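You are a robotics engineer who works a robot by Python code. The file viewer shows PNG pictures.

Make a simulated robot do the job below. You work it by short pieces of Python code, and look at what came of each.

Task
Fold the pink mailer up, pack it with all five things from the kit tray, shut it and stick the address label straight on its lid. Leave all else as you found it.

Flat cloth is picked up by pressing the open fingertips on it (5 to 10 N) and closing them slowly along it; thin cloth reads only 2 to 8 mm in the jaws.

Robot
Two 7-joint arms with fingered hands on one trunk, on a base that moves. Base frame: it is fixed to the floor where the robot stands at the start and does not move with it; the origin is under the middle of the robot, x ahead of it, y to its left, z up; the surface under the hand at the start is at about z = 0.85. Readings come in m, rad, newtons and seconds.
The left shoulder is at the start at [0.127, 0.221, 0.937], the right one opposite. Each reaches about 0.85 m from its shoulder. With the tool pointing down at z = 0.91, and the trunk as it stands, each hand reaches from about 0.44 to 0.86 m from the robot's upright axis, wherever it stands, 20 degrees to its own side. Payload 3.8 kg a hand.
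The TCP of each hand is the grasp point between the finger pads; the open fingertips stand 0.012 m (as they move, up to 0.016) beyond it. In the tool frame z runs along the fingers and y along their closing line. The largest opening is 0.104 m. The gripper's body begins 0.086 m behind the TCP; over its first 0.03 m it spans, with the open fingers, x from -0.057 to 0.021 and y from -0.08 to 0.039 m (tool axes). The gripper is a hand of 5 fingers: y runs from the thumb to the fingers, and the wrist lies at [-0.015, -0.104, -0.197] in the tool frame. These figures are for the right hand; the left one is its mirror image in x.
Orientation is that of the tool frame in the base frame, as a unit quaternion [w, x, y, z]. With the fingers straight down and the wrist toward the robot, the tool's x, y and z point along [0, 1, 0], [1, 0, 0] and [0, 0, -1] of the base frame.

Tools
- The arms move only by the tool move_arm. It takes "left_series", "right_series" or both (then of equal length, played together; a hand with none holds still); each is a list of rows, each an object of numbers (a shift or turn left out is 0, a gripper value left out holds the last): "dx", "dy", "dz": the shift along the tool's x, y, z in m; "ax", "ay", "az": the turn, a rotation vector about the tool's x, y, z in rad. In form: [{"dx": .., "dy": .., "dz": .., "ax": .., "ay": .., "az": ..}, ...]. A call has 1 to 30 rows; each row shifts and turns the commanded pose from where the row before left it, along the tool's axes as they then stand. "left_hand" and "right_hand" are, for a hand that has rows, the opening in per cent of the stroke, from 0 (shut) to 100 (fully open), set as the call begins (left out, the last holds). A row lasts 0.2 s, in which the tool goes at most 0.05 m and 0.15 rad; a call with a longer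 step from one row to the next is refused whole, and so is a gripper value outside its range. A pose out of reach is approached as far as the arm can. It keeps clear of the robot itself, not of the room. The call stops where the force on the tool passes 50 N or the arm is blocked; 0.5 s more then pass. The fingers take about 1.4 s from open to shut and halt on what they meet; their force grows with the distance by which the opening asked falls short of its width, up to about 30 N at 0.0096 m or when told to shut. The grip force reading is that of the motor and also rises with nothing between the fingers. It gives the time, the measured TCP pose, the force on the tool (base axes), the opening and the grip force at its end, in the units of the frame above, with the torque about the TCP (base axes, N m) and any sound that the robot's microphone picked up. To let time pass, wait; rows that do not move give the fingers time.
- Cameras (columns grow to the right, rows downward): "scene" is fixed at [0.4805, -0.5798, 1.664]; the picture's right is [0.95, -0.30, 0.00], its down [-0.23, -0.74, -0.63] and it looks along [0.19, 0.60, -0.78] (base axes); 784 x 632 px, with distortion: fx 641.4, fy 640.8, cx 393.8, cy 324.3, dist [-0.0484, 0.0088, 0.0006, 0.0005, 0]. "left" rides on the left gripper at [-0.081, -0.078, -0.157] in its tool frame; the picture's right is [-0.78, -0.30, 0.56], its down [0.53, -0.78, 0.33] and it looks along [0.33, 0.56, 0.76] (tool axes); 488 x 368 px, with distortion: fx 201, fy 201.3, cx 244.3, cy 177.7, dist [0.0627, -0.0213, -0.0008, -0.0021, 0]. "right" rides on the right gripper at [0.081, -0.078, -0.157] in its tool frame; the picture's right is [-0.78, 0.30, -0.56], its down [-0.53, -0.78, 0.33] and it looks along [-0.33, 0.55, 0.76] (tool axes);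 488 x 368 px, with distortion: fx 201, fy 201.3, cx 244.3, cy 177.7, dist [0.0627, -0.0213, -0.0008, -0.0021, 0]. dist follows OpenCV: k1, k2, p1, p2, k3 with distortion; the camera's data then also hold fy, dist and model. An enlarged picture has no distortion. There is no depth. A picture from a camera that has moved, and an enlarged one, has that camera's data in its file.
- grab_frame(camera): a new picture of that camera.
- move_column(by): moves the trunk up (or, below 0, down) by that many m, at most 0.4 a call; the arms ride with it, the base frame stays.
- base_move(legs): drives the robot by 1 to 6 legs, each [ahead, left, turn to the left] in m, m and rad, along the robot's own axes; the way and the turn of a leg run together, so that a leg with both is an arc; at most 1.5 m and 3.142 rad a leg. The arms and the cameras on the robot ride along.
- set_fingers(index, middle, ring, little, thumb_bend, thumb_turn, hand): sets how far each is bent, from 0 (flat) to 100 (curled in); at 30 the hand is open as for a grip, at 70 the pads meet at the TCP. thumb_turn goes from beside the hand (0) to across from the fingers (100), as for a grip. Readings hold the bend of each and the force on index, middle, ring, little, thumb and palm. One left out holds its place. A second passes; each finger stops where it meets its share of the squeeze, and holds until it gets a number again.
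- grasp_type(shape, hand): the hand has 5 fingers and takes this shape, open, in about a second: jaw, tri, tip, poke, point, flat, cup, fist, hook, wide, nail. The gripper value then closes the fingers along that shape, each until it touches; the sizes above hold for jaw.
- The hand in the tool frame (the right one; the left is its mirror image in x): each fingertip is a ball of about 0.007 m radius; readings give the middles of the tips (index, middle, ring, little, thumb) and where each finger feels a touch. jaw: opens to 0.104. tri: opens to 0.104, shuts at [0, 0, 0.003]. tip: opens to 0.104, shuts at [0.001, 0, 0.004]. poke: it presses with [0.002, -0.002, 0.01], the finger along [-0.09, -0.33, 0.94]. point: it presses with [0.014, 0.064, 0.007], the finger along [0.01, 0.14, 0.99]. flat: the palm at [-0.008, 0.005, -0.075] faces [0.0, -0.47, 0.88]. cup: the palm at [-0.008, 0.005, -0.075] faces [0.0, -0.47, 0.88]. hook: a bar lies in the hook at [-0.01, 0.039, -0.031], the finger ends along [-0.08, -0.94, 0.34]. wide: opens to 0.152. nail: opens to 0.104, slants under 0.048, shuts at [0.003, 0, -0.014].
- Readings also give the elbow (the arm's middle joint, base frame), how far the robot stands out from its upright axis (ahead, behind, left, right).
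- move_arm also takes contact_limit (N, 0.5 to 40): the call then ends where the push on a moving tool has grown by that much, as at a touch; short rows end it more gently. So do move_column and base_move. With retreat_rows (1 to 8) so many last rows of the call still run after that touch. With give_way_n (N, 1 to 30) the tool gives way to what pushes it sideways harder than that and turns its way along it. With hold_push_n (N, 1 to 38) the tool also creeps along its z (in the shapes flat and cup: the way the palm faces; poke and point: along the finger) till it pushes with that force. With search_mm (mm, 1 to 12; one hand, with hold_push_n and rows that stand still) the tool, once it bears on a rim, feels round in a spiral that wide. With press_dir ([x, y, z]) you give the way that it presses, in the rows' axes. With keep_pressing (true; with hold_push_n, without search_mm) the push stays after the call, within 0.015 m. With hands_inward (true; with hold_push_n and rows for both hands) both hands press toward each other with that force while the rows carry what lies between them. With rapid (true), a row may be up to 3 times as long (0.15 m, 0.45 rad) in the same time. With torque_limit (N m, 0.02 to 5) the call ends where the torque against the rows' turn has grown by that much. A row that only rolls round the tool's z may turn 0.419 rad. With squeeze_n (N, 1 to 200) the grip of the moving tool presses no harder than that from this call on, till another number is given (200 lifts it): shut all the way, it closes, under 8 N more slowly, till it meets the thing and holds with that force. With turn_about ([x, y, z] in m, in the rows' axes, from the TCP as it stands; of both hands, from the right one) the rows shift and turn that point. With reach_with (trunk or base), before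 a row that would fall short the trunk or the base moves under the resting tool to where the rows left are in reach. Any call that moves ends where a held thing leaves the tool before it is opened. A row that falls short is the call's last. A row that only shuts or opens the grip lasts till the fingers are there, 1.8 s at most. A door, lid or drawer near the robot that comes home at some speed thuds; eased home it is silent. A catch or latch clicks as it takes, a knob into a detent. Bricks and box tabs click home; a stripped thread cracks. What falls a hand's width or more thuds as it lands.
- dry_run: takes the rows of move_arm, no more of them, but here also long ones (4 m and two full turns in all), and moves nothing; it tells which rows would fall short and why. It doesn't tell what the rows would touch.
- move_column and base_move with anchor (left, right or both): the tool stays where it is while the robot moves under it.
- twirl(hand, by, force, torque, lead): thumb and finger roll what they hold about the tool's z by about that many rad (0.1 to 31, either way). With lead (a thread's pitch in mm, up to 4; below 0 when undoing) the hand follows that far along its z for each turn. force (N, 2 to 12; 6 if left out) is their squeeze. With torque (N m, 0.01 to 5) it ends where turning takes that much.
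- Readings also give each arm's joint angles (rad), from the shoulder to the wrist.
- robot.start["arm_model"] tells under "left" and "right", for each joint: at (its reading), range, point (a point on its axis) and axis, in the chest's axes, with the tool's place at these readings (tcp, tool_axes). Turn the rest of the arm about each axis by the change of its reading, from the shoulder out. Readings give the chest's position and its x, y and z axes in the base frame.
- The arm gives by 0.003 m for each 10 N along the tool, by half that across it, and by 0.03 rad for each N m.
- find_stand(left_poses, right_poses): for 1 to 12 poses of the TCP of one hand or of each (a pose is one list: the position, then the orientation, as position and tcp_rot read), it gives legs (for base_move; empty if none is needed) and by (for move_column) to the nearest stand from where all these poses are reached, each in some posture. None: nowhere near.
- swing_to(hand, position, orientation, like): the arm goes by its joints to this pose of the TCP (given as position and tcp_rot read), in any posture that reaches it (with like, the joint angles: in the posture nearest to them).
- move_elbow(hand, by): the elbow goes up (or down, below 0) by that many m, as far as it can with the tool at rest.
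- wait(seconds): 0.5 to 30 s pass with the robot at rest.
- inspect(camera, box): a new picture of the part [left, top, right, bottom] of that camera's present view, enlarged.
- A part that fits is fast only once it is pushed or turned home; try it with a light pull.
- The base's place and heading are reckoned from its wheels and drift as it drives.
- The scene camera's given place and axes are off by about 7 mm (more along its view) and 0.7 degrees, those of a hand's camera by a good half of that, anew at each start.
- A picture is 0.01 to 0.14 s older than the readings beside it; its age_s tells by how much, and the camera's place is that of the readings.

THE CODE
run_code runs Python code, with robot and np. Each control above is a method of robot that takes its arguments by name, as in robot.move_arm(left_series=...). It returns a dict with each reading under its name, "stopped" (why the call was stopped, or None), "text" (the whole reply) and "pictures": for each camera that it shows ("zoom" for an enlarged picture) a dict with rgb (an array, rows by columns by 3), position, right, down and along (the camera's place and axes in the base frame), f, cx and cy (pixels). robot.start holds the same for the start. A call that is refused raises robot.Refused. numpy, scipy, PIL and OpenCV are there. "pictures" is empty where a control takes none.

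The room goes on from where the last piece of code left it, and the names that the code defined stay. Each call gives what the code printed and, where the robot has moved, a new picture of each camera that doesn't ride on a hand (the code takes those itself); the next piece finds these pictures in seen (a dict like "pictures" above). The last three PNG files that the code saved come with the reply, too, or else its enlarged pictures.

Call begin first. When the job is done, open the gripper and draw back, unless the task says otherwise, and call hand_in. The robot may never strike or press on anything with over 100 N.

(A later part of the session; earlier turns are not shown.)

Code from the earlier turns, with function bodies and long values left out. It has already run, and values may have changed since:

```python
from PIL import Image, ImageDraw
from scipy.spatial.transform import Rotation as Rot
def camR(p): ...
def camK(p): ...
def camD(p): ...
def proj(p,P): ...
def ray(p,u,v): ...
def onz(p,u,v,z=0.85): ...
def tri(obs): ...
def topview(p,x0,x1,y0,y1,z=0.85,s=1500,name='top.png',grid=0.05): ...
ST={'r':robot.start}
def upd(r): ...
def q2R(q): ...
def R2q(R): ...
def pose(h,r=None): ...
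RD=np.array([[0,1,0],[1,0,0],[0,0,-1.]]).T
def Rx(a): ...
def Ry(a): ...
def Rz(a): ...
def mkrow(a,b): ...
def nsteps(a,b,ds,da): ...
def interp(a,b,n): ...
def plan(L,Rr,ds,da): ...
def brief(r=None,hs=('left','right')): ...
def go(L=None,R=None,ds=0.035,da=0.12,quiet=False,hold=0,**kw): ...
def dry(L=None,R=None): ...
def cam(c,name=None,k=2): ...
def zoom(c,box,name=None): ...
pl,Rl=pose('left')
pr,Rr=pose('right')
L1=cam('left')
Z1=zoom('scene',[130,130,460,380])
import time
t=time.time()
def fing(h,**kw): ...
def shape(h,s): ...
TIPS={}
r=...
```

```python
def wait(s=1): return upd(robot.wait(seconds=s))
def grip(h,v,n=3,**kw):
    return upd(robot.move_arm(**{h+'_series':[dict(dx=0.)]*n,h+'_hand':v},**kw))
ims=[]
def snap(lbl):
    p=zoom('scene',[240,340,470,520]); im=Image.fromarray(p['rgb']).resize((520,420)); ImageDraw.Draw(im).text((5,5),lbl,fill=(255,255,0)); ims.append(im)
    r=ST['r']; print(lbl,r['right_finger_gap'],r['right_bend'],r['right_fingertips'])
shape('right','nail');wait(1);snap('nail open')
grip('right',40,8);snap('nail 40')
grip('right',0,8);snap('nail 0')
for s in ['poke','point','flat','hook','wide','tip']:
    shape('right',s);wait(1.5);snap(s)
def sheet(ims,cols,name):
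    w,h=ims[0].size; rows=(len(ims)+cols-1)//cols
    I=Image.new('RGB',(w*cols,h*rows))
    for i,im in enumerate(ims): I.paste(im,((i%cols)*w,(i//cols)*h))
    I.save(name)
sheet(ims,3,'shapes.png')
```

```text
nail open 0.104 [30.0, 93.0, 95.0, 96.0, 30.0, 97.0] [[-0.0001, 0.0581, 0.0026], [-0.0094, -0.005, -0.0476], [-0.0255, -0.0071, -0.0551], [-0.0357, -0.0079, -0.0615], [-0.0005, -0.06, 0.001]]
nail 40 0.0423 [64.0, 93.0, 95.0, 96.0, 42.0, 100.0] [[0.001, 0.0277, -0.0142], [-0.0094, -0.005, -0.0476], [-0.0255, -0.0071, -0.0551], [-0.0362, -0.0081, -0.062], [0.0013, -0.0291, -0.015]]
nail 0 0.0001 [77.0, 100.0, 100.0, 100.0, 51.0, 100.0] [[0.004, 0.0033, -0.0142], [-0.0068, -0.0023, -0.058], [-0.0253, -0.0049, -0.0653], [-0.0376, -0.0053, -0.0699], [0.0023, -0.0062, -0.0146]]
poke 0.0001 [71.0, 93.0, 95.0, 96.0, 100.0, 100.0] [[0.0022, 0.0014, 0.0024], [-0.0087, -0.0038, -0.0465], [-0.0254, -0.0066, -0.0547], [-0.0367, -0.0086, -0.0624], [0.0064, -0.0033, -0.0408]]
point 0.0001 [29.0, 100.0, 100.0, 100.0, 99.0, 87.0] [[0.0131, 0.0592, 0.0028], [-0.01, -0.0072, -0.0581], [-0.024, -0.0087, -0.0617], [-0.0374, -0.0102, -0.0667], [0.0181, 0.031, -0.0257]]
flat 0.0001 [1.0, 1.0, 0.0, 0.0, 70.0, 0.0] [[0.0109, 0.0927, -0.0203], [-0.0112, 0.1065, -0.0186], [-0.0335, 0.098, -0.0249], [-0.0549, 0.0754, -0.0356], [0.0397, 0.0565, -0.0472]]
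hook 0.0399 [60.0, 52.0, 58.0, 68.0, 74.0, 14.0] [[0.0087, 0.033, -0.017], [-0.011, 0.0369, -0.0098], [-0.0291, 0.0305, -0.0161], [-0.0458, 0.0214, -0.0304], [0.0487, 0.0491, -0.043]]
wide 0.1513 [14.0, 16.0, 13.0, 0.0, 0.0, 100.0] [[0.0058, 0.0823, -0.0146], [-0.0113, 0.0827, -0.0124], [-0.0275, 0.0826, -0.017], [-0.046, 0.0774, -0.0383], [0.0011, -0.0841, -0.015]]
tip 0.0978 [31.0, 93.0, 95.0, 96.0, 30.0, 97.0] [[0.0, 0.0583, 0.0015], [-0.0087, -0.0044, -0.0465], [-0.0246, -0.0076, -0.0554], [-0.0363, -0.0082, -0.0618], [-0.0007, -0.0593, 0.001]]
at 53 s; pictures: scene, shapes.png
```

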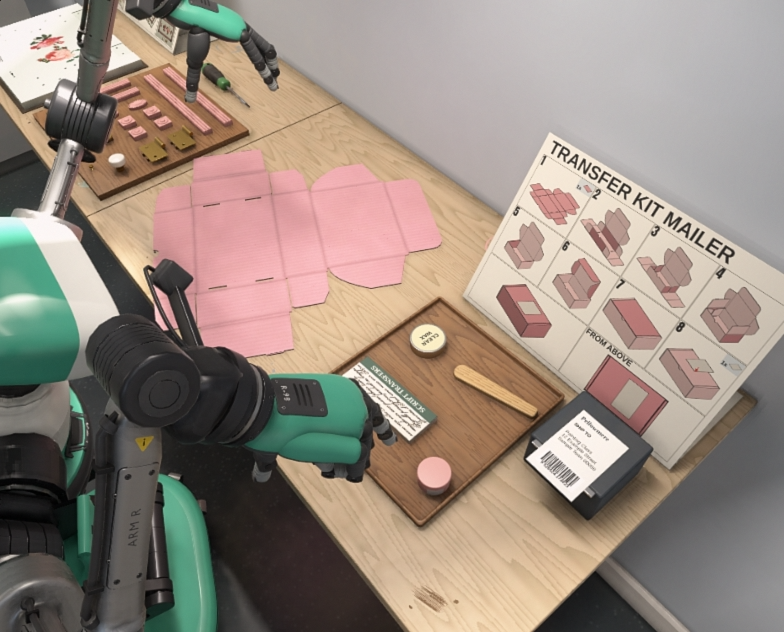

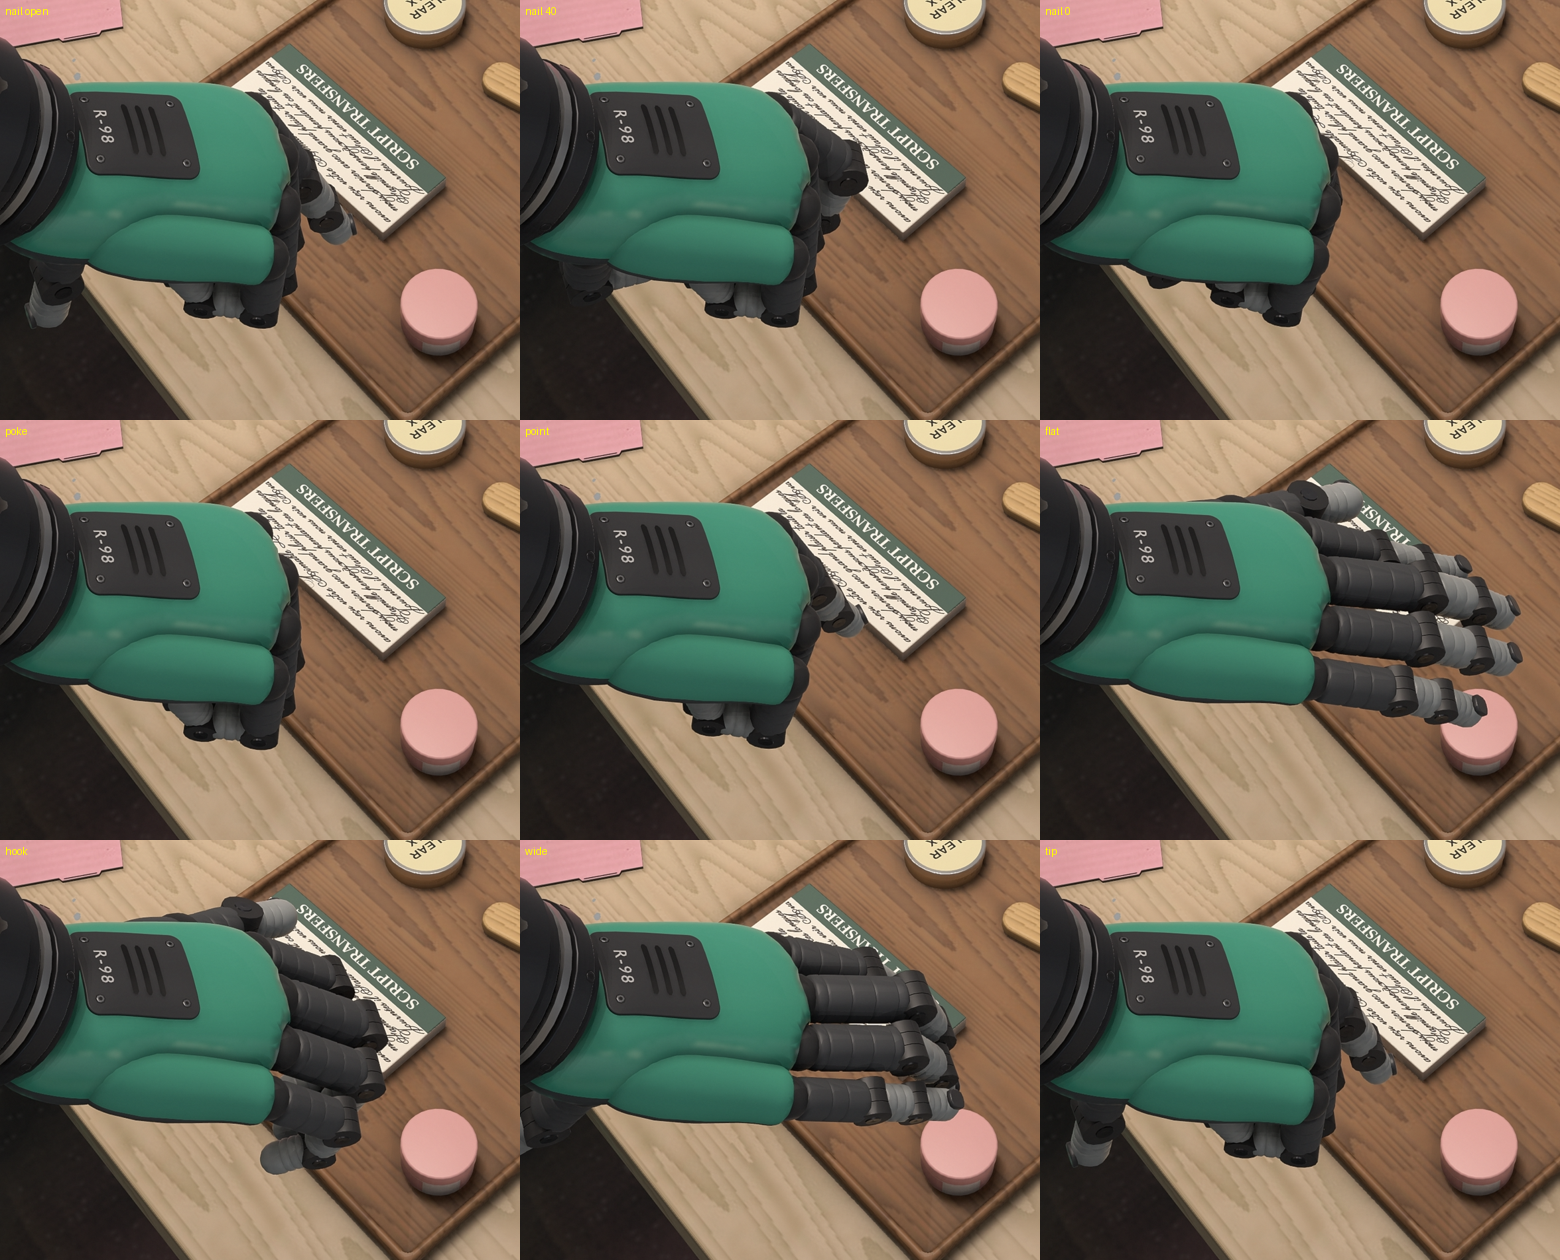

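```python
AM=robot.start['arm_model']
def rodr(ax,a):
    K=np.array([[0,-ax[2],ax[1]],[ax[2],0,-ax[0]],[-ax[1],ax[0],0]]); return np.eye(3)+np.sin(a)*K+(1-np.cos(a))*K@K
def fk(h,q,chest=None):
    m=AM[h]; R=np.eye(3); t=np.zeros(3); pts=[];axs=[]
    for i in range(7):
        ax=np.array(m['axis'][i]); ax=ax/np.linalg.norm(ax); pt=np.array(m['point'][i])
        pts.append(R@pt+t); axs.append(R@ax)
        Ri=rodr(ax,q[i]-m['at'][i]); t=t+R@(pt-Ri@pt); R=R@Ri
    p=R@np.array(m['tcp'])+t; Rt=R@np.array(m['tool_axes']).T
    cp,cR=chest or (np.array(ST['r']['chest position']),np.array(ST['r']['chest axes']).T)
    return cp+cR@p,cR@Rt,np.array(pts)@cR.T+cp,np.array(axs)@cR.T
for h in ['left','right']:
    p,R,pts,axs=fk(h,ST['r'][h+'_joint angles']); print(p,pose(h)[0]); print(R); print((pts-p)@R); print(axs@R)
def ik(h,p,R,q0=None,chest=None,it=80):
    lo,hi=np.array(AM[h]['range']).T
    q=np.array(q0 if q0 is not None else ST['r'][h+'_joint angles'],float); q=np.clip(q,lo,hi)
    for k in range(it):
        pc,Rc,pts,axs=fk(h,q,chest)
        e=np.r_[p-pc,0.25*Rot.from_matrix(R@Rc.T).as_rotvec()]
        if np.linalg.norm(e)<3e-4: break
        J=np.r_[np.cross(axs,pc-pts).T,0.25*axs.T]
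        for _ in range(3):
            dq=J.T@np.linalg.solve(J@J.T+4e-4*np.eye(6),e)
            bad=((q<=lo+1e-6)&(dq<0))|((q>=hi-1e-6)&(dq>0))
            if not bad.any(): break
            J=J.copy();J[:,bad]=0
        s=min(1,0.3/max(1e-9,np.abs(dq).max())); q=np.clip(q+s*dq,lo,hi)
    return q,float(np.linalg.norm(e)),pts
shape('right','nail');grip('right',30,8)
a=cam('right',False); z1=zoom('right',[190,100,370,320],'z1.png')
print(ST['r']['right_fingertips'])
shape('right','point');wait(1)
z1=zoom('right',[190,100,370,320],'z2.png')
```

```text
[0.5073 0.2867 1.1757] [0.5063 0.2879 1.1751]
[[-0.0016  1.     -0.0005]
 [ 1.      0.0015  0.0008]
 [ 0.0008 -0.0005 -1.    ]]
[[-0.1345 -0.3802  0.2386]
 [-0.0655 -0.3801  0.2387]
 [ 0.0003 -0.3397  0.1973]
 [ 0.1352 -0.2373  0.0791]
 [ 0.1142 -0.1869 -0.0153]
 [ 0.015  -0.1045 -0.1972]
 [ 0.015  -0.0714 -0.1533]]
[[-1.     -0.0015 -0.0008]
 [ 0.0017 -0.7167 -0.6973]
 [-0.7509 -0.4614  0.4724]
 [-0.2068  0.8437  0.4954]
 [ 0.445  -0.3699  0.8156]
 [-0.8703 -0.3934  0.2964]
 [-0.     -0.6018 -0.7986]]
[ 0.5016 -0.3055  1.1517] [ 0.4995 -0.3059  1.1512]
[[-0.0003  1.      0.    ]
 [ 1.      0.0002 -0.0007]
 [-0.0008  0.     -1.    ]]
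[[ 0.1534 -0.3744  0.2144]
 [ 0.0844 -0.3744  0.2145]
 [ 0.0131 -0.3367  0.1803]
 [-0.1371 -0.2387  0.0776]
 [-0.1154 -0.1878 -0.0164]
 [-0.015  -0.1045 -0.1972]
 [-0.015  -0.0713 -0.1533]]
[[-1.     -0.0002  0.0007]
 [ 0.0004  0.6711  0.7413]
 [-0.8133  0.4317 -0.3902]
 [-0.2053 -0.8403 -0.5016]
 [ 0.4503  0.3739 -0.8107]
 [-0.8679  0.3968 -0.2991]
 [-0.      0.6018  0.7986]]
[[0.0022, 0.0234, -0.014], [-0.0087, -0.0044, -0.0465], [-0.0246, -0.0076, -0.0554], [-0.0369, -0.0083, -0.0612], [0.0026, -0.0238, -0.0149]]
at 62 s; pictures: scene, z1.png, z2.png
```

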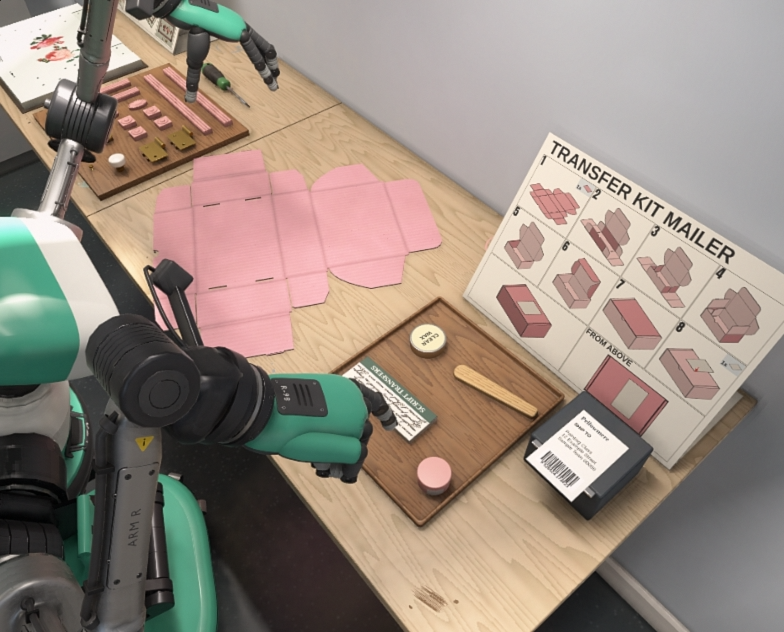

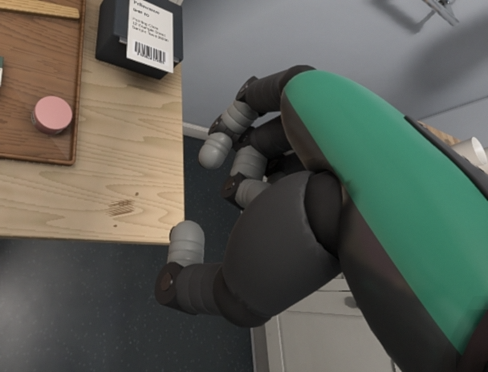

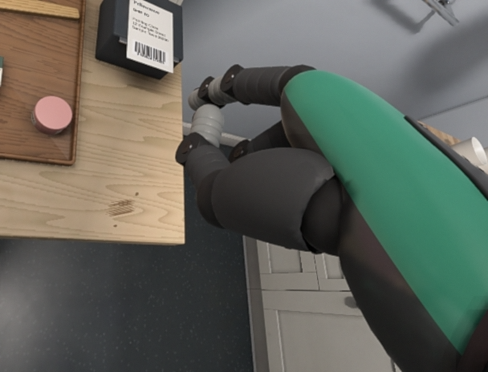

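```python
shape('right','jaw')
r=upd(robot.move_column(by=0.2)); print(r['text'])
S=cam('scene',False)
for uv in [(87,216),(406,631),(756,398),(340,103),(545,631)]:
    print(uv,onz(S,*uv,0.85))
```

```text
time: 66.0
left_position: [0.5097, 0.286, 1.3741]
left_tcp_rot: [-0.002, 0.708, 0.707, 0.002]
left_wrist_force: [0.1, -0.9, -0.8]
left_moment: [0.0, -0.01, 0.0]
left_finger_gap: 0.1039
left_finger_force: 0.1
left_shape: jaw
left_bend: [30.0, 30.0, 30.0, 30.0, 30.0, 97.0]
left_finger forces: [0.0, 0.1, 0.0, 0.0, 0.0, 0.0]
left_fingertips: [[-0.0064, 0.0584, 0.0033], [0.0107, 0.0587, 0.004], [0.028, 0.0593, 0.0001], [0.0431, 0.0575, -0.0189], [0.0005, -0.0587, 0.0028]]
left_joint angles: [2.149, 0.689, -0.913, 1.201, 1.21, -2.009, 0.377]
left_elbow: [0.2538, 0.3894, 1.2948]
right_position: [0.504, -0.3075, 1.3484]
right_tcp_rot: [-0.002, 0.708, 0.707, -0.001]
right_wrist_force: [0.2, -0.5, -0.4]
right_moment: [-0.03, -0.02, 0.01]
right_finger_gap: 0.1035
right_finger_force: 0.1
right_shape: jaw
right_bend: [30.0, 30.0, 30.0, 33.0, 33.0, 97.0]
right_finger forces: [0.0, 0.0, 0.0, 0.0, 0.0, 0.1]
right_fingertips: [[0.006, 0.0576, 0.0028], [-0.0109, 0.0592, 0.0031], [-0.0283, 0.0597, 0.0001], [-0.0431, 0.0539, -0.0182], [-0.0009, -0.0586, 0.0019]]
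right_joint angles: [2.058, 0.78, -0.857, 1.316, 1.225, -2.011, 0.389]
right_elbow: [0.2423, -0.4089, 1.2697]
trunk travel left (down, up): [-0.25, 0.206]
robot x, y, heading: [-0.0023, -0.0001, -0.002]
stands out: [0.586, 0.316, 0.464, 0.486]
chest position: [0.0037, 0.0002, 1.1752]
chest axes: [[0.9931, 0.0, -0.1169], [0.0, 1.0, 0.0001], [0.1169, -0.0001, 0.9931]]
(87, 216) [0.1974 0.4834 0.85  ]
(406, 631) [ 0.5519 -0.4015  0.85  ]
(756, 398) [ 1.1592 -0.2524  0.85  ]
(340, 103) [0.7582 0.71   0.85  ]
(545, 631) [ 0.7091 -0.4519  0.85  ]
at 66 s; pictures: scene
```

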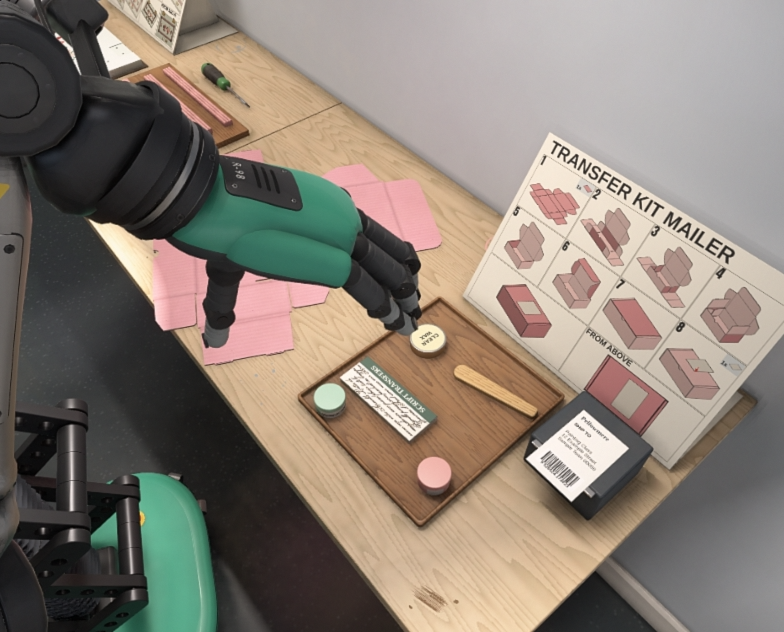

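```python
TH=21.8
T={'R':Rz(-TH),'t':np.zeros(3)}       # robot readings -> table frame
TS={'R':Rz(-TH),'t':np.zeros(3)}      # scene camera -> table frame
def convcam(p,scene):
    X=TS if scene else T
    q=dict(p); q['position']=X['R']@np.array(p['position'])+X['t']
    for k in ('right','down','along'): q[k]=X['R']@np.array(p[k])
    return q
def upd(r):
    ST['raw']=r; o=dict(r)
    for h in ('left','right'):
        o[h+'_position']=T['R']@np.array(r[h+'_position'])+T['t']
        o[h+'_tcp_rot']=R2q(T['R']@q2R(r[h+'_tcp_rot']))
        o[h+'_wrist_force']=np.round(T['R']@np.array(r[h+'_wrist_force']),1)
        o[h+'_elbow']=T['R']@np.array(r[h+'_elbow'])+T['t']
    o['chest position']=T['R']@np.array(r['chest position'])+T['t']
    o['chest axes']=np.array(r['chest axes'])@T['R'].T
    ST['r']=o; return o
def cam(c,name=None,k=2):
    p=convcam(robot.grab_frame(camera=c)['pictures'][c],c=='scene')
    if name is not False:
        im=Image.fromarray(p['rgb'])
        if c!='scene': im=im.resize((im.width*k,im.height*k),Image.LANCZOS)
        im.save(name or c+'.png')
    return p
def zoom(c,box,name=None):
    p=convcam(robot.inspect(camera=c,box=[int(b) for b in box])['pictures']['zoom'],c=='scene')
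    if name: Image.fromarray(p['rgb']).save(name)
    return p
def base():
    x,y,th=ST['raw']['robot x, y, heading']; p=T['R']@np.array([x,y,0])+T['t']
    return np.array([p[0],p[1],np.degrees(th)+np.degrees(np.arctan2(T['R'][1,0],T['R'][0,0]))])
def drive(a,b,th=0,**kw):
    c=base(); d=Rz(-c[2])@np.array([a-c[0],b-c[1],0]); legs=[]
    if np.hypot(d[0],d[1])>0.003: legs.append([float(d[0]),float(d[1]),0.])
    if abs(th-c[2])>0.3: legs.append([0.,0.,float(np.radians(th-c[2]))])
    r=upd(robot.base_move(legs=legs,**kw)); print('base',base(),r['stopped']); return r
upd(ST['r'])
print(base())
r=drive(-0.08,0.09,0); brief()
print(ST['r']['chest position'],ST['r']['stands out'])
cam('left');cam('right');
```

```text
[ -0.0022   0.0008 -21.9146]
base [-0.0813  0.0849  0.6599] None
left p [0.4246 0.3798 1.3757] F [0.6 0.2 0.2] gap 0.1039 ff [0.0, 0.1, 0.1, 0.1, 0.0, 0.0]
right p [ 0.4276 -0.2141  1.3505] F [-0.4  0.7 -0.3] gap 0.1035 ff [0.0, 0.0, 0.0, 0.0, 0.0, 0.0]
[-0.0749  0.0876  1.1749] [0.584, 0.391, 0.464, 0.487]
at 69 s; pictures: scene, left.png, right.png
```

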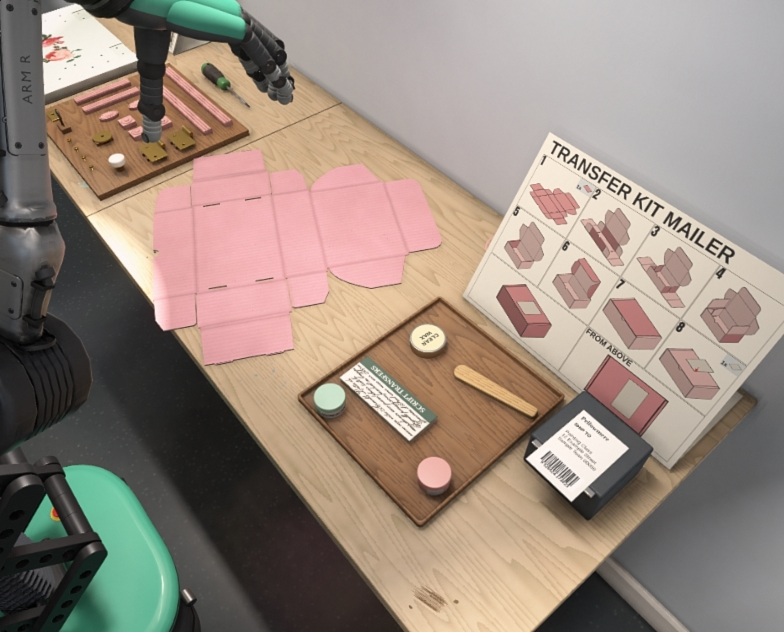

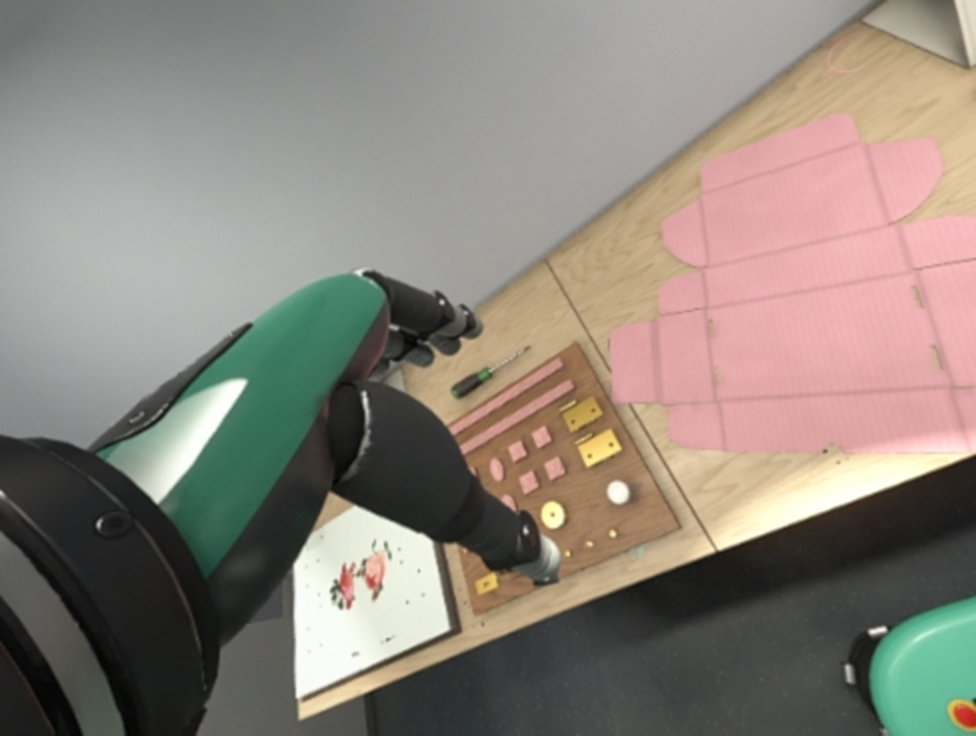

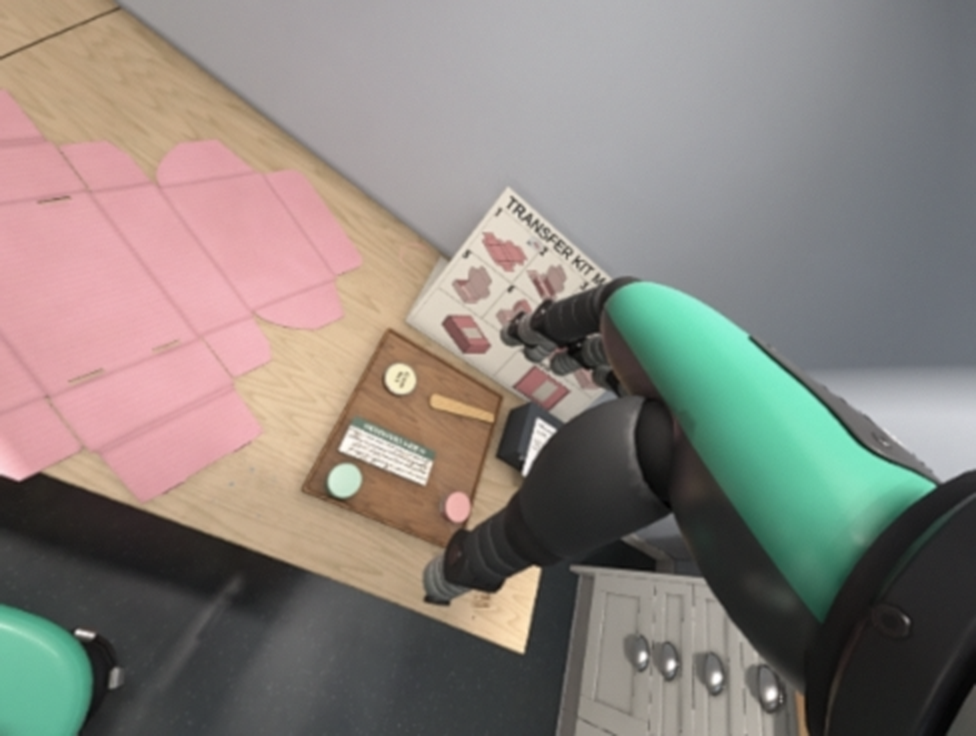

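```python
SREF=cam('scene',False)
ZREF=zoom('scene',[140,135,450,375])
topview(SREF,0.3,1.05,-0.75,0.7,z=0.85,s=900,name='top.png')
# blank-aligned view
def alview(p,c,yaw,u0,u1,v0,v1,z=0.853,s=2000,name='al.png',grid=0.02):
    q=dict(p); R=Rz(-yaw); q['position']=R@(np.array(p['position'])-np.array([c[0],c[1],0]))
    for k in ('right','down','along'): q[k]=R@p[k]
    return topview(q,u0,u1,v0,v1,z=z,s=s,name=name,grid=grid)
c0=Rz(-TH)@np.array([0.4635,0.3225,0]);print(c0)
alview(ZREF,c0,-25.7,-0.18,0.4,-0.3,0.3)
```

```text
[0.5501 0.1273 0.    ]
at 69 s; pictures: top.png, al.png
```

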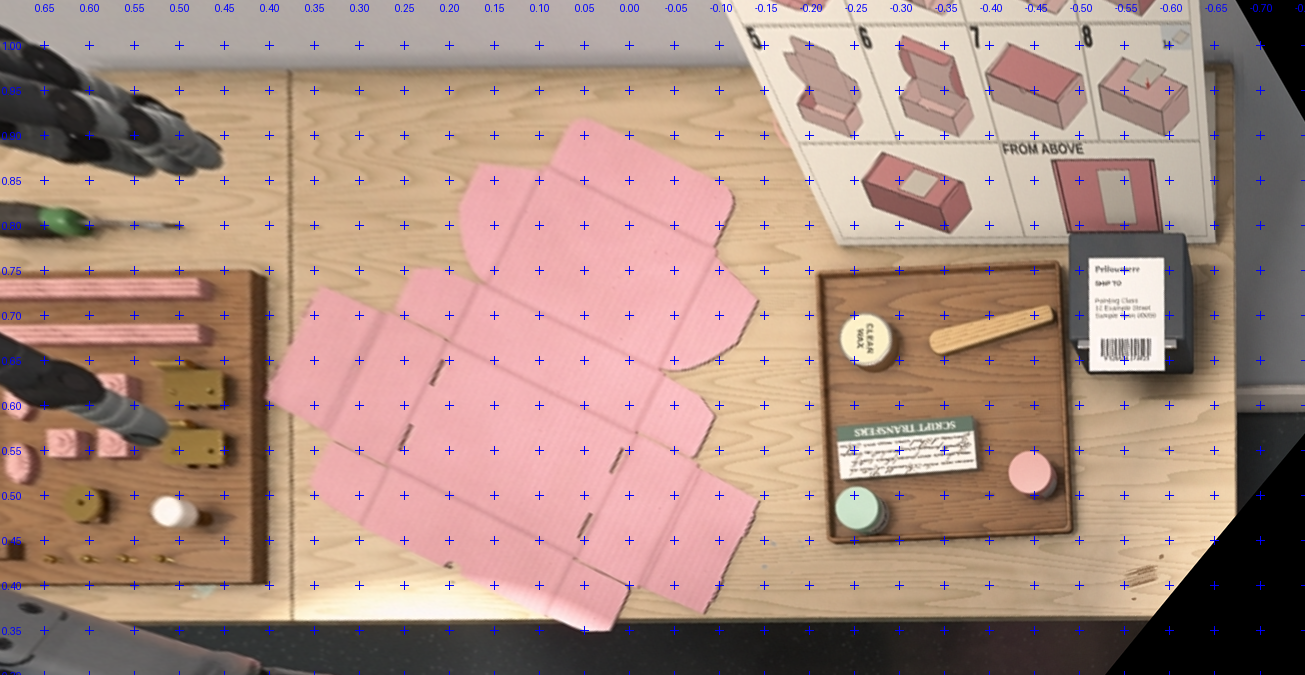

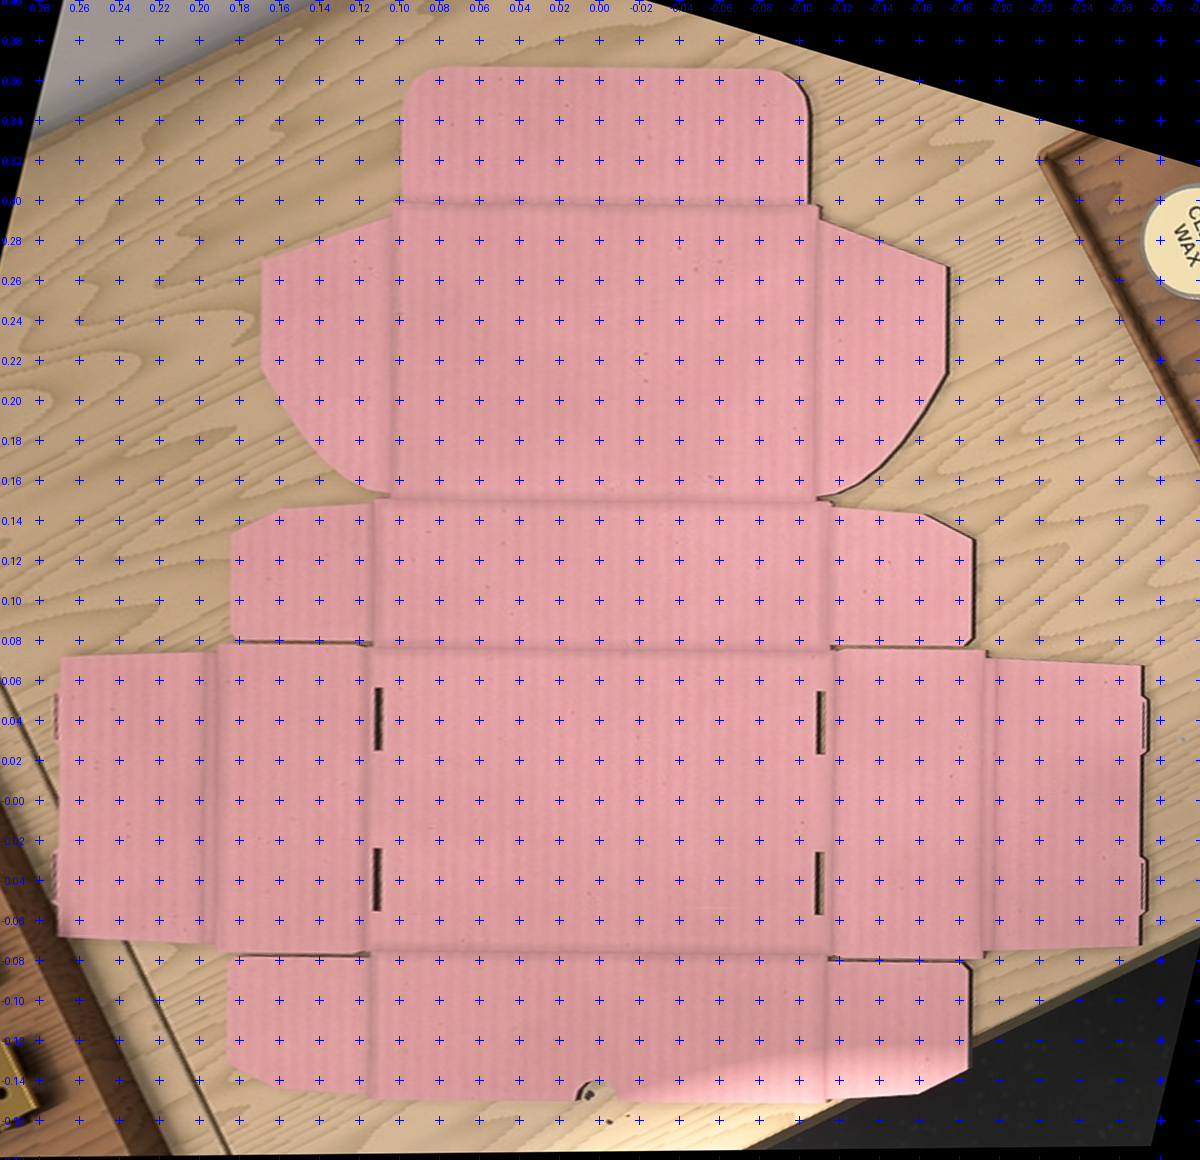

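```python
def ori(yaw=0,pitch=0,roll=0): return Rz(yaw)@Ry(-pitch)@Rx(roll)@RD
def at(P,R,tip): return (np.array(P,float)-R@np.array(tip,float),R)
def tipw(h,i=0):
    p,R=pose(h); return p+R@np.array(ST['r'][h+'_fingertips'][i])
def chest_at(col,bx=None,by=None):
    b=base(); bx=b[0] if bx is None else bx; by=b[1] if by is None else by
    x=np.interp(col,[0,0.2,0.4],[0.092,0.006,-0.03]); z=np.interp(col,[0,0.2,0.4],[0.953,1.175,1.38]); t=np.interp(col,[0,0.2,0.4],[24.5,6.7,0])
    return np.array([bx+x,by,z]),Ry(t)
Q0={'left':[1.2,0.7,-0.6,1.5,0.8,-1.0,0.3],'right':[1.2,0.7,-0.6,1.5,0.8,-1.0,0.3]}
for col in [0.1,0.2,0.35]:
    print('col',col)
    for P in [(0.46,0.09,0.87),(0.5,-0.1,0.87)]:
      print(' P',P)
      for pitch in [-60,-45,-30,0,30,60]:
        s=''
        for yaw in [-90,-60,-30,0,30,60,90,120,150]:
            q,e,pts=ik('right',np.array(P),ori(yaw,pitch),Q0['right'],chest_at(col))
            s+=' %4d:%s'%(yaw,'ok(%4.1f)'%q[5] if e<0.002 else '  --    ')
        print('  pitch',pitch,s)
```

```text
col 0.1
 P (0.46, 0.09, 0.87)
  pitch -60   -90:ok(-2.0)  -60:ok(-2.0)  -30:ok(-2.0)    0:ok(-2.0)   30:  --       60:ok(-2.0)   90:ok(-2.0)  120:ok(-2.0)  150:ok(-1.9)
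  pitch -45   -90:ok(-2.0)  -60:ok(-2.0)  -30:ok(-2.0)    0:ok(-2.0)   30:ok(-2.0)   60:ok(-2.0)   90:ok(-1.9)  120:ok(-1.9)  150:ok(-1.8)
  pitch -30   -90:ok(-2.0)  -60:ok(-2.0)  -30:ok(-2.0)    0:ok(-2.0)   30:ok(-1.9)   60:ok(-1.8)   90:ok(-1.8)  120:ok(-1.8)  150:ok(-1.9)
  pitch 0   -90:  --      -60:  --      -30:ok(-2.0)    0:ok(-1.9)   30:ok(-1.6)   60:ok(-1.4)   90:ok(-1.5)  120:ok(-1.7)  150:ok(-2.0)
  pitch 30   -90:  --      -60:  --      -30:ok(-2.0)    0:ok(-1.6)   30:ok(-1.1)   60:ok(-0.8)   90:ok(-1.2)  120:ok(-1.7)  150:  --    
  pitch 60   -90:  --      -60:  --      -30:ok(-1.8)    0:ok(-1.1)   30:ok(-0.3)   60:ok( 0.3)   90:ok(-1.2)  120:ok(-1.9)  150:  --    
 P (0.5, -0.1, 0.87)
  pitch -60   -90:ok(-2.0)  -60:ok(-2.0)  -30:ok(-2.0)    0:ok(-2.0)   30:ok(-2.0)   60:ok(-2.0)   90:ok(-2.0)  120:ok(-1.9)  150:ok(-1.8)
  pitch -45   -90:ok(-2.0)  -60:ok(-2.0)  -30:ok(-2.0)    0:ok(-2.0)   30:ok(-2.0)   60:ok(-2.0)   90:ok(-1.9)  120:ok(-1.9)  150:ok(-1.8)
  pitch -30   -90:ok(-2.0)  -60:ok(-2.0)  -30:ok(-2.0)    0:ok(-1.9)   30:ok(-1.9)   60:ok(-1.8)   90:ok(-1.8)  120:ok(-1.9)  150:ok(-1.9)
  pitch 0   -90:  --      -60:ok(-2.0)  -30:ok(-1.9)    0:ok(-1.6)   30:ok(-1.4)   60:ok(-1.4)   90:ok(-1.6)  120:ok(-1.9)  150:ok(-2.0)
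  pitch 30   -90:  --      -60:ok(-2.0)  -30:ok(-1.8)    0:ok(-1.2)   30:ok(-0.6)   60:ok(-0.9)   90:ok(-1.5)  120:ok(-2.0)  150:  --    
  pitch 60   -90:ok(-2.0)  -60:ok(-2.0)  -30:ok(-1.5)    0:ok(-0.6)   30:ok( 0.0)   60:ok(-0.9)   90:ok(-1.6)  120:  --      150:  --    
col 0.2
 P (0.46, 0.09, 0.87)
  pitch -60   -90:ok(-1.8)  -60:ok(-1.8)  -30:ok(-1.8)    0:  --       30:  --       60:  --       90:  --      120:ok(-1.7)  150:ok(-1.6)
  pitch -45   -90:ok(-1.9)  -60:ok(-1.9)  -30:ok(-1.8)    0:ok(-1.7)   30:ok(-1.7)   60:ok(-1.7)   90:ok(-1.7)  120:ok(-1.6)  150:ok(-1.6)
  pitch -30   -90:ok(-2.0)  -60:ok(-2.0)  -30:ok(-1.8)    0:ok(-1.7)   30:ok(-1.6)   60:ok(-1.6)   90:ok(-1.6)  120:ok(-1.6)  150:ok(-1.6)
  pitch 0   -90:ok(-2.0)  -60:ok(-2.0)  -30:ok(-1.8)    0:ok(-1.5)   30:ok(-1.3)   60:ok(-1.1)   90:ok(-1.3)  120:ok(-1.6)  150:  --    
  pitch 30   -90:  --      -60:ok(-2.0)  -30:ok(-1.8)    0:ok(-1.3)   30:ok(-0.7)   60:ok(-0.5)   90:ok(-1.2)  120:  --      150:  --    
  pitch 60   -90:  --      -60:  --      -30:ok(-1.6)    0:ok(-0.9)   30:ok( 0.1)   60:ok( 0.6)   90:ok(-1.4)  120:  --      150:  --    
 P (0.5, -0.1, 0.87)
  pitch -60   -90:ok(-1.8)  -60:ok(-1.8)  -30:  --        0:  --       30:  --       60:  --       90:ok(-1.8)  120:ok(-1.7)  150:ok(-1.5)
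  pitch -45   -90:ok(-1.9)  -60:ok(-1.8)  -30:ok(-1.8)    0:ok(-1.7)   30:ok(-1.7)   60:ok(-1.7)   90:ok(-1.7)  120:ok(-1.6)  150:ok(-1.6)
  pitch -30   -90:ok(-2.0)  -60:ok(-1.9)  -30:ok(-1.7)    0:ok(-1.6)   30:ok(-1.6)   60:ok(-1.6)   90:ok(-1.6)  120:ok(-1.6)  150:ok(-1.7)
  pitch 0   -90:ok(-2.0)  -60:ok(-1.9)  -30:ok(-1.6)    0:ok(-1.3)   30:ok(-1.1)   60:ok(-1.2)   90:ok(-1.5)  120:ok(-1.8)  150:  --    
  pitch 30   -90:ok(-2.0)  -60:ok(-1.9)  -30:ok(-1.5)    0:ok(-0.9)   30:ok(-0.4)   60:ok(-0.9)   90:ok(-1.6)  120:  --      150:  --    
  pitch 60   -90:  --      -60:ok(-1.9)  -30:ok(-1.3)    0:ok( 0.1)   30:ok( 0.3)   60:ok(-1.1)   90:  --      120:  --      150:  --    
col 0.35
 P (0.46, 0.09, 0.87)
  pitch -60   -90:ok(-1.4)  -60:  --      -30:  --        0:  --       30:  --       60:  --       90:  --      120:  --      150:ok(-1.2)
  pitch -45   -90:ok(-1.5)  -60:ok(-1.4)  -30:  --        0:  --       30:  --       60:  --       90:  --      120:  --      150:ok(-1.3)
  pitch -30   -90:ok(-1.6)  -60:ok(-1.5)  -30:ok(-1.3)    0:ok(-1.2)   30:ok(-1.1)   60:  --       90:  --      120:  --      150:ok(-1.3)
  pitch 0   -90:  --      -60:ok(-1.5)  -30:ok(-1.4)    0:ok(-1.1)   30:ok(-0.9)   60:ok(-0.8)   90:ok(-1.1)  120:  --      150:  --    
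  pitch 30   -90:  --      -60:  --      -30:ok(-1.4)    0:ok(-0.9)   30:ok(-0.3)   60:ok(-0.5)   90:  --      120:  --      150:  --    
  pitch 60   -90:  --      -60:  --      -30:  --        0:ok(-0.9)   30:ok( 0.6)   60:ok( 1.1)   90:  --      120:  --      150:  --    
 P (0.5, -0.1, 0.87)
  pitch -60   -90:ok(-1.4)  -60:  --      -30:  --        0:  --       30:  --       60:  --       90:  --      120:ok(-1.3)  150:ok(-1.2)
  pitch -45   -90:ok(-1.4)  -60:  --      -30:  --        0:  --       30:  --       60:  --       90:  --      120:ok(-1.3)  150:ok(-1.2)
  pitch -30   -90:ok(-1.5)  -60:ok(-1.4)  -30:ok(-1.3)    0:ok(-1.2)   30:ok(-1.1)   60:  --       90:ok(-1.2)  120:ok(-1.3)  150:ok(-1.4)
  pitch 0   -90:ok(-1.5)  -60:ok(-1.5)  -30:ok(-1.2)    0:ok(-0.9)   30:ok(-0.8)   60:ok(-1.0)   90:  --      120:  --      150:  --    
  pitch 30   -90:  --      -60:ok(-1.5)  -30:ok(-1.1)    0:ok(-0.5)   30:ok( 0.1)   60:ok(-1.0)   90:  --      120:  --      150:  --    
  pitch 60   -90:  --      -60:  --      -30:ok(-1.2)    0:ok( 0.7)   30:ok( 0.8)   60:  --       90:  --      120:  --      150:  --
at 69 s; pictures: none, as the robot has not moved
```

```python
shape('right','point');wait(0.5)
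PT={'right':np.array(ST['r']['right_fingertips'][0])}; print(PT)
Rr_=ori(30,0)
r=go(L=([0.5,0.36,1.12],ori(-30,0)),R=at([0.52,0.06,0.90],Rr_,PT['right']))
print(ST['r']['right_joint angles'],ST['r']['right_elbow'],ST['r']['left_joint angles'],ST['r']['chest position'])
r=go(R=at([0.52,0.06,0.845],Rr_,PT['right']),ds=0.003,contact_limit=2.5)
print(tipw('right'))
r=wait(0.5);brief(hs=['right']);print(tipw('right'))
CAL=[]
def calshot(h,name='z.png',i=0):
    P=tipw(h,i); uv=proj(cam('scene',False),P)[0]
    z=zoom('scene',[uv[0]-65,uv[1]-53,uv[0]+65,uv[1]+53]); w=proj(z,P)[0]; rad=0.007*z['f']/np.linalg.norm(P-z['position'])
    im=Image.fromarray(z['rgb']); d=ImageDraw.Draw(im); d.ellipse([w[0]-rad,w[1]-rad,w[0]+rad,w[1]+rad],outline=(0,0,255)); im.save(name); print('pred',w,rad)
    return z,P
CAL.append(calshot('right'))
cam('right');cam('left');
```

```text
{'right': array([0.0137, 0.0593, 0.0015])}
left p [0.4985 0.3595 1.1211] F [ 0.2  0.2 -0.2] gap 0.1039 ff [0.1, 0.1, 0.1, 0.0, 0.0, 0.1]
right p [0.4763 0.0206 0.9002] F [-0.   0.2  0.3] gap 0.0001 ff [0.1, 0.0, 0.1, 0.0, 0.0, 0.0]
  >> left joints allow a turn about the tool's z of: [1.222, -2.618] | right joints allow a turn about the tool's z of: [2.793, -2.094]
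[1.274, 0.73, -1.272, 1.763, 0.962, -1.068, 0.541] [ 0.1943 -0.3023  1.085 ] [1.592, 0.967, -1.002, 1.513, 1.501, -1.412, -0.026] [-0.0739  0.0867  1.1737]
right p [0.4749 0.0176 0.8592] F [ 0.6  0.4 -0.8] gap 0.0001 ff [0.0, 0.0, 0.0, 0.1, 0.0, 0.0]
STOPPED stopped in row 16 (right hand): the force on the tool changed by as much as was asked; the commanded pose now lies on the row's line, as far along as the tool got
  >> right joints allow a turn about the tool's z of: [2.793, -1.92] | stopped in row 16 (right hand): the force on the tool changed by as much as was asked; the commanded pose now lies on the row's line, as far along as the tool got
[0.5225 0.0614 0.8594]
right p [0.4747 0.0176 0.8609] F [-0.1  0.4  0.3] gap 0.096 ff [0.0, 0.1, 0.0, 0.0, 0.1, 0.1]
[0.522  0.0617 0.8611]
pred [399.0165 321.0054] 23.10627714250089
at 78 s; pictures: scene, z.png, right.png, left.png
```

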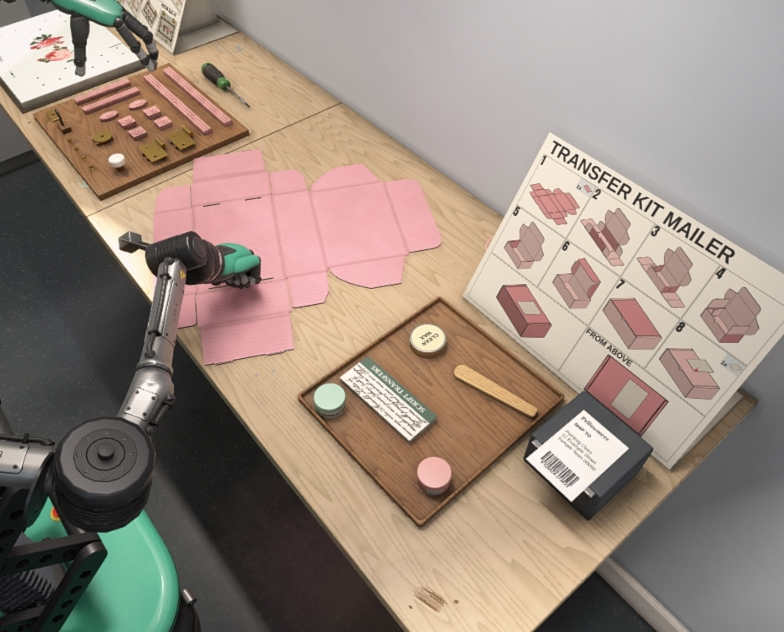

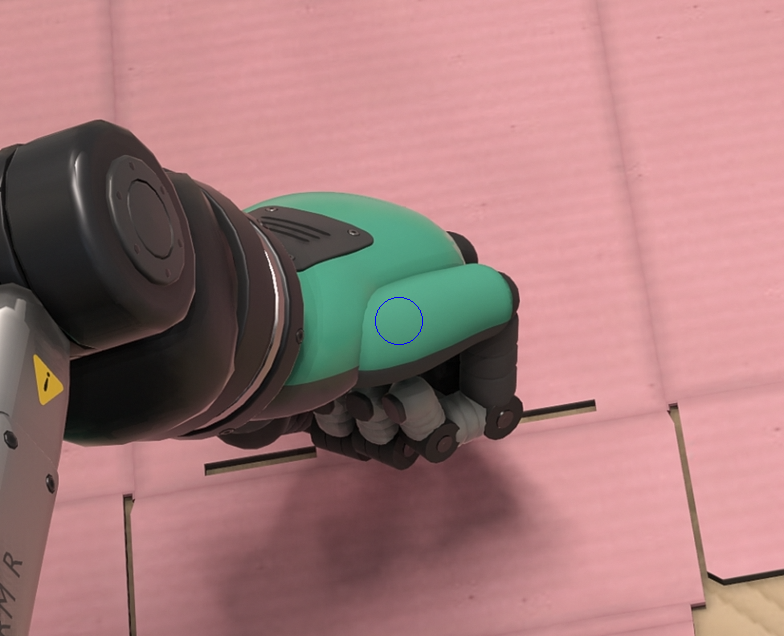

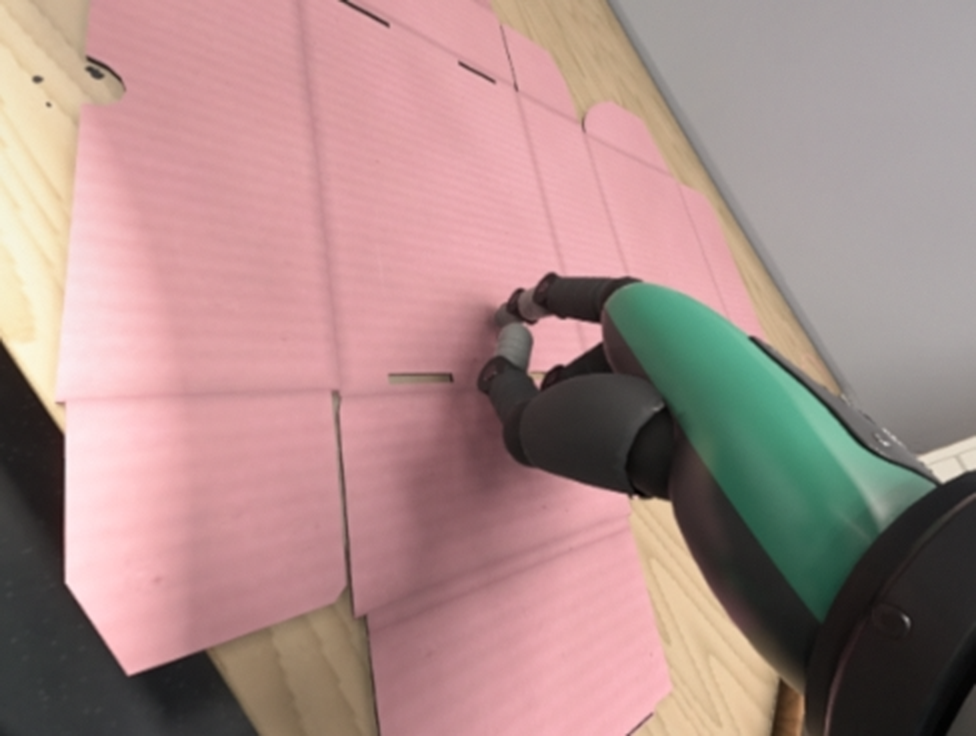

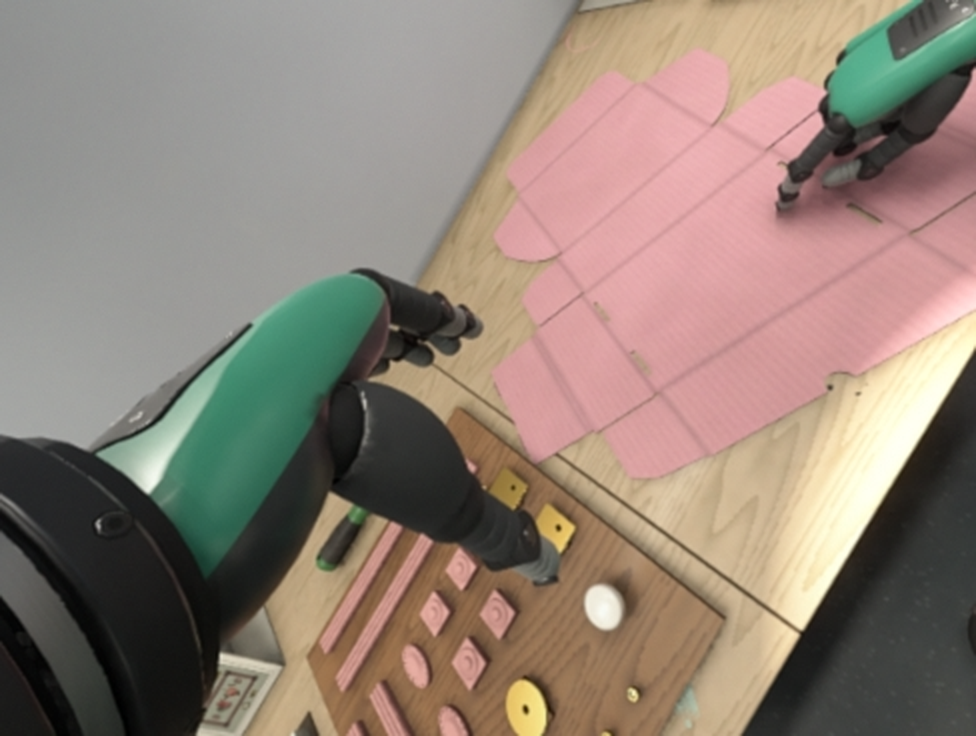

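```python
VIEWS=[]
def view(h):
    p=cam(h,False); VIEWS.append((h,p,pose(h)))
view('right');view('left')
go(R=at([0.52,0.06,0.93],Rr_,PT['right']),quiet=True)
for Lp,Rp in [(([0.50,0.22,1.0],ori(0,0)),([0.48,-0.08,1.0],ori(0,0))),
              (([0.56,0.24,0.98],ori(-50,0)),([0.56,-0.06,0.98],ori(50,0))),
              (([0.62,0.25,1.02],ori(-20,-20)),([0.62,-0.08,1.02],ori(20,-20))),
              (([0.52,0.3,1.0],ori(-30,20)),([0.5,-0.14,1.0],ori(30,20)))]:
    go(L=Lp,R=Rp,quiet=True); wait(0.5); view('left');view('right')
brief()
ims=[topview(p,0.33,0.95,-0.25,0.45,z=0.853,s=600,name=None,grid=0.1) for h,p,_ in VIEWS]
sheet(ims,4,'views.png')
```

```text
!! left off by [-0.0082  0.0004 -0.0044] 0.078
  !! right off by [-0.0064  0.0012 -0.0029] 0.058
left p [0.5177 0.2989 0.9996] F [-0.2  0.4 -0.5] gap 0.1039 ff [0.0, 0.1, 0.1, 0.1, 0.0, 0.1]
right p [ 0.5011 -0.1402  1.0008] F [ 0.4  0.3 -0.2] gap 0.0002 ff [0.1, 0.0, 0.0, 0.0, 0.0, 0.0]
at 90 s; pictures: scene, views.png
```

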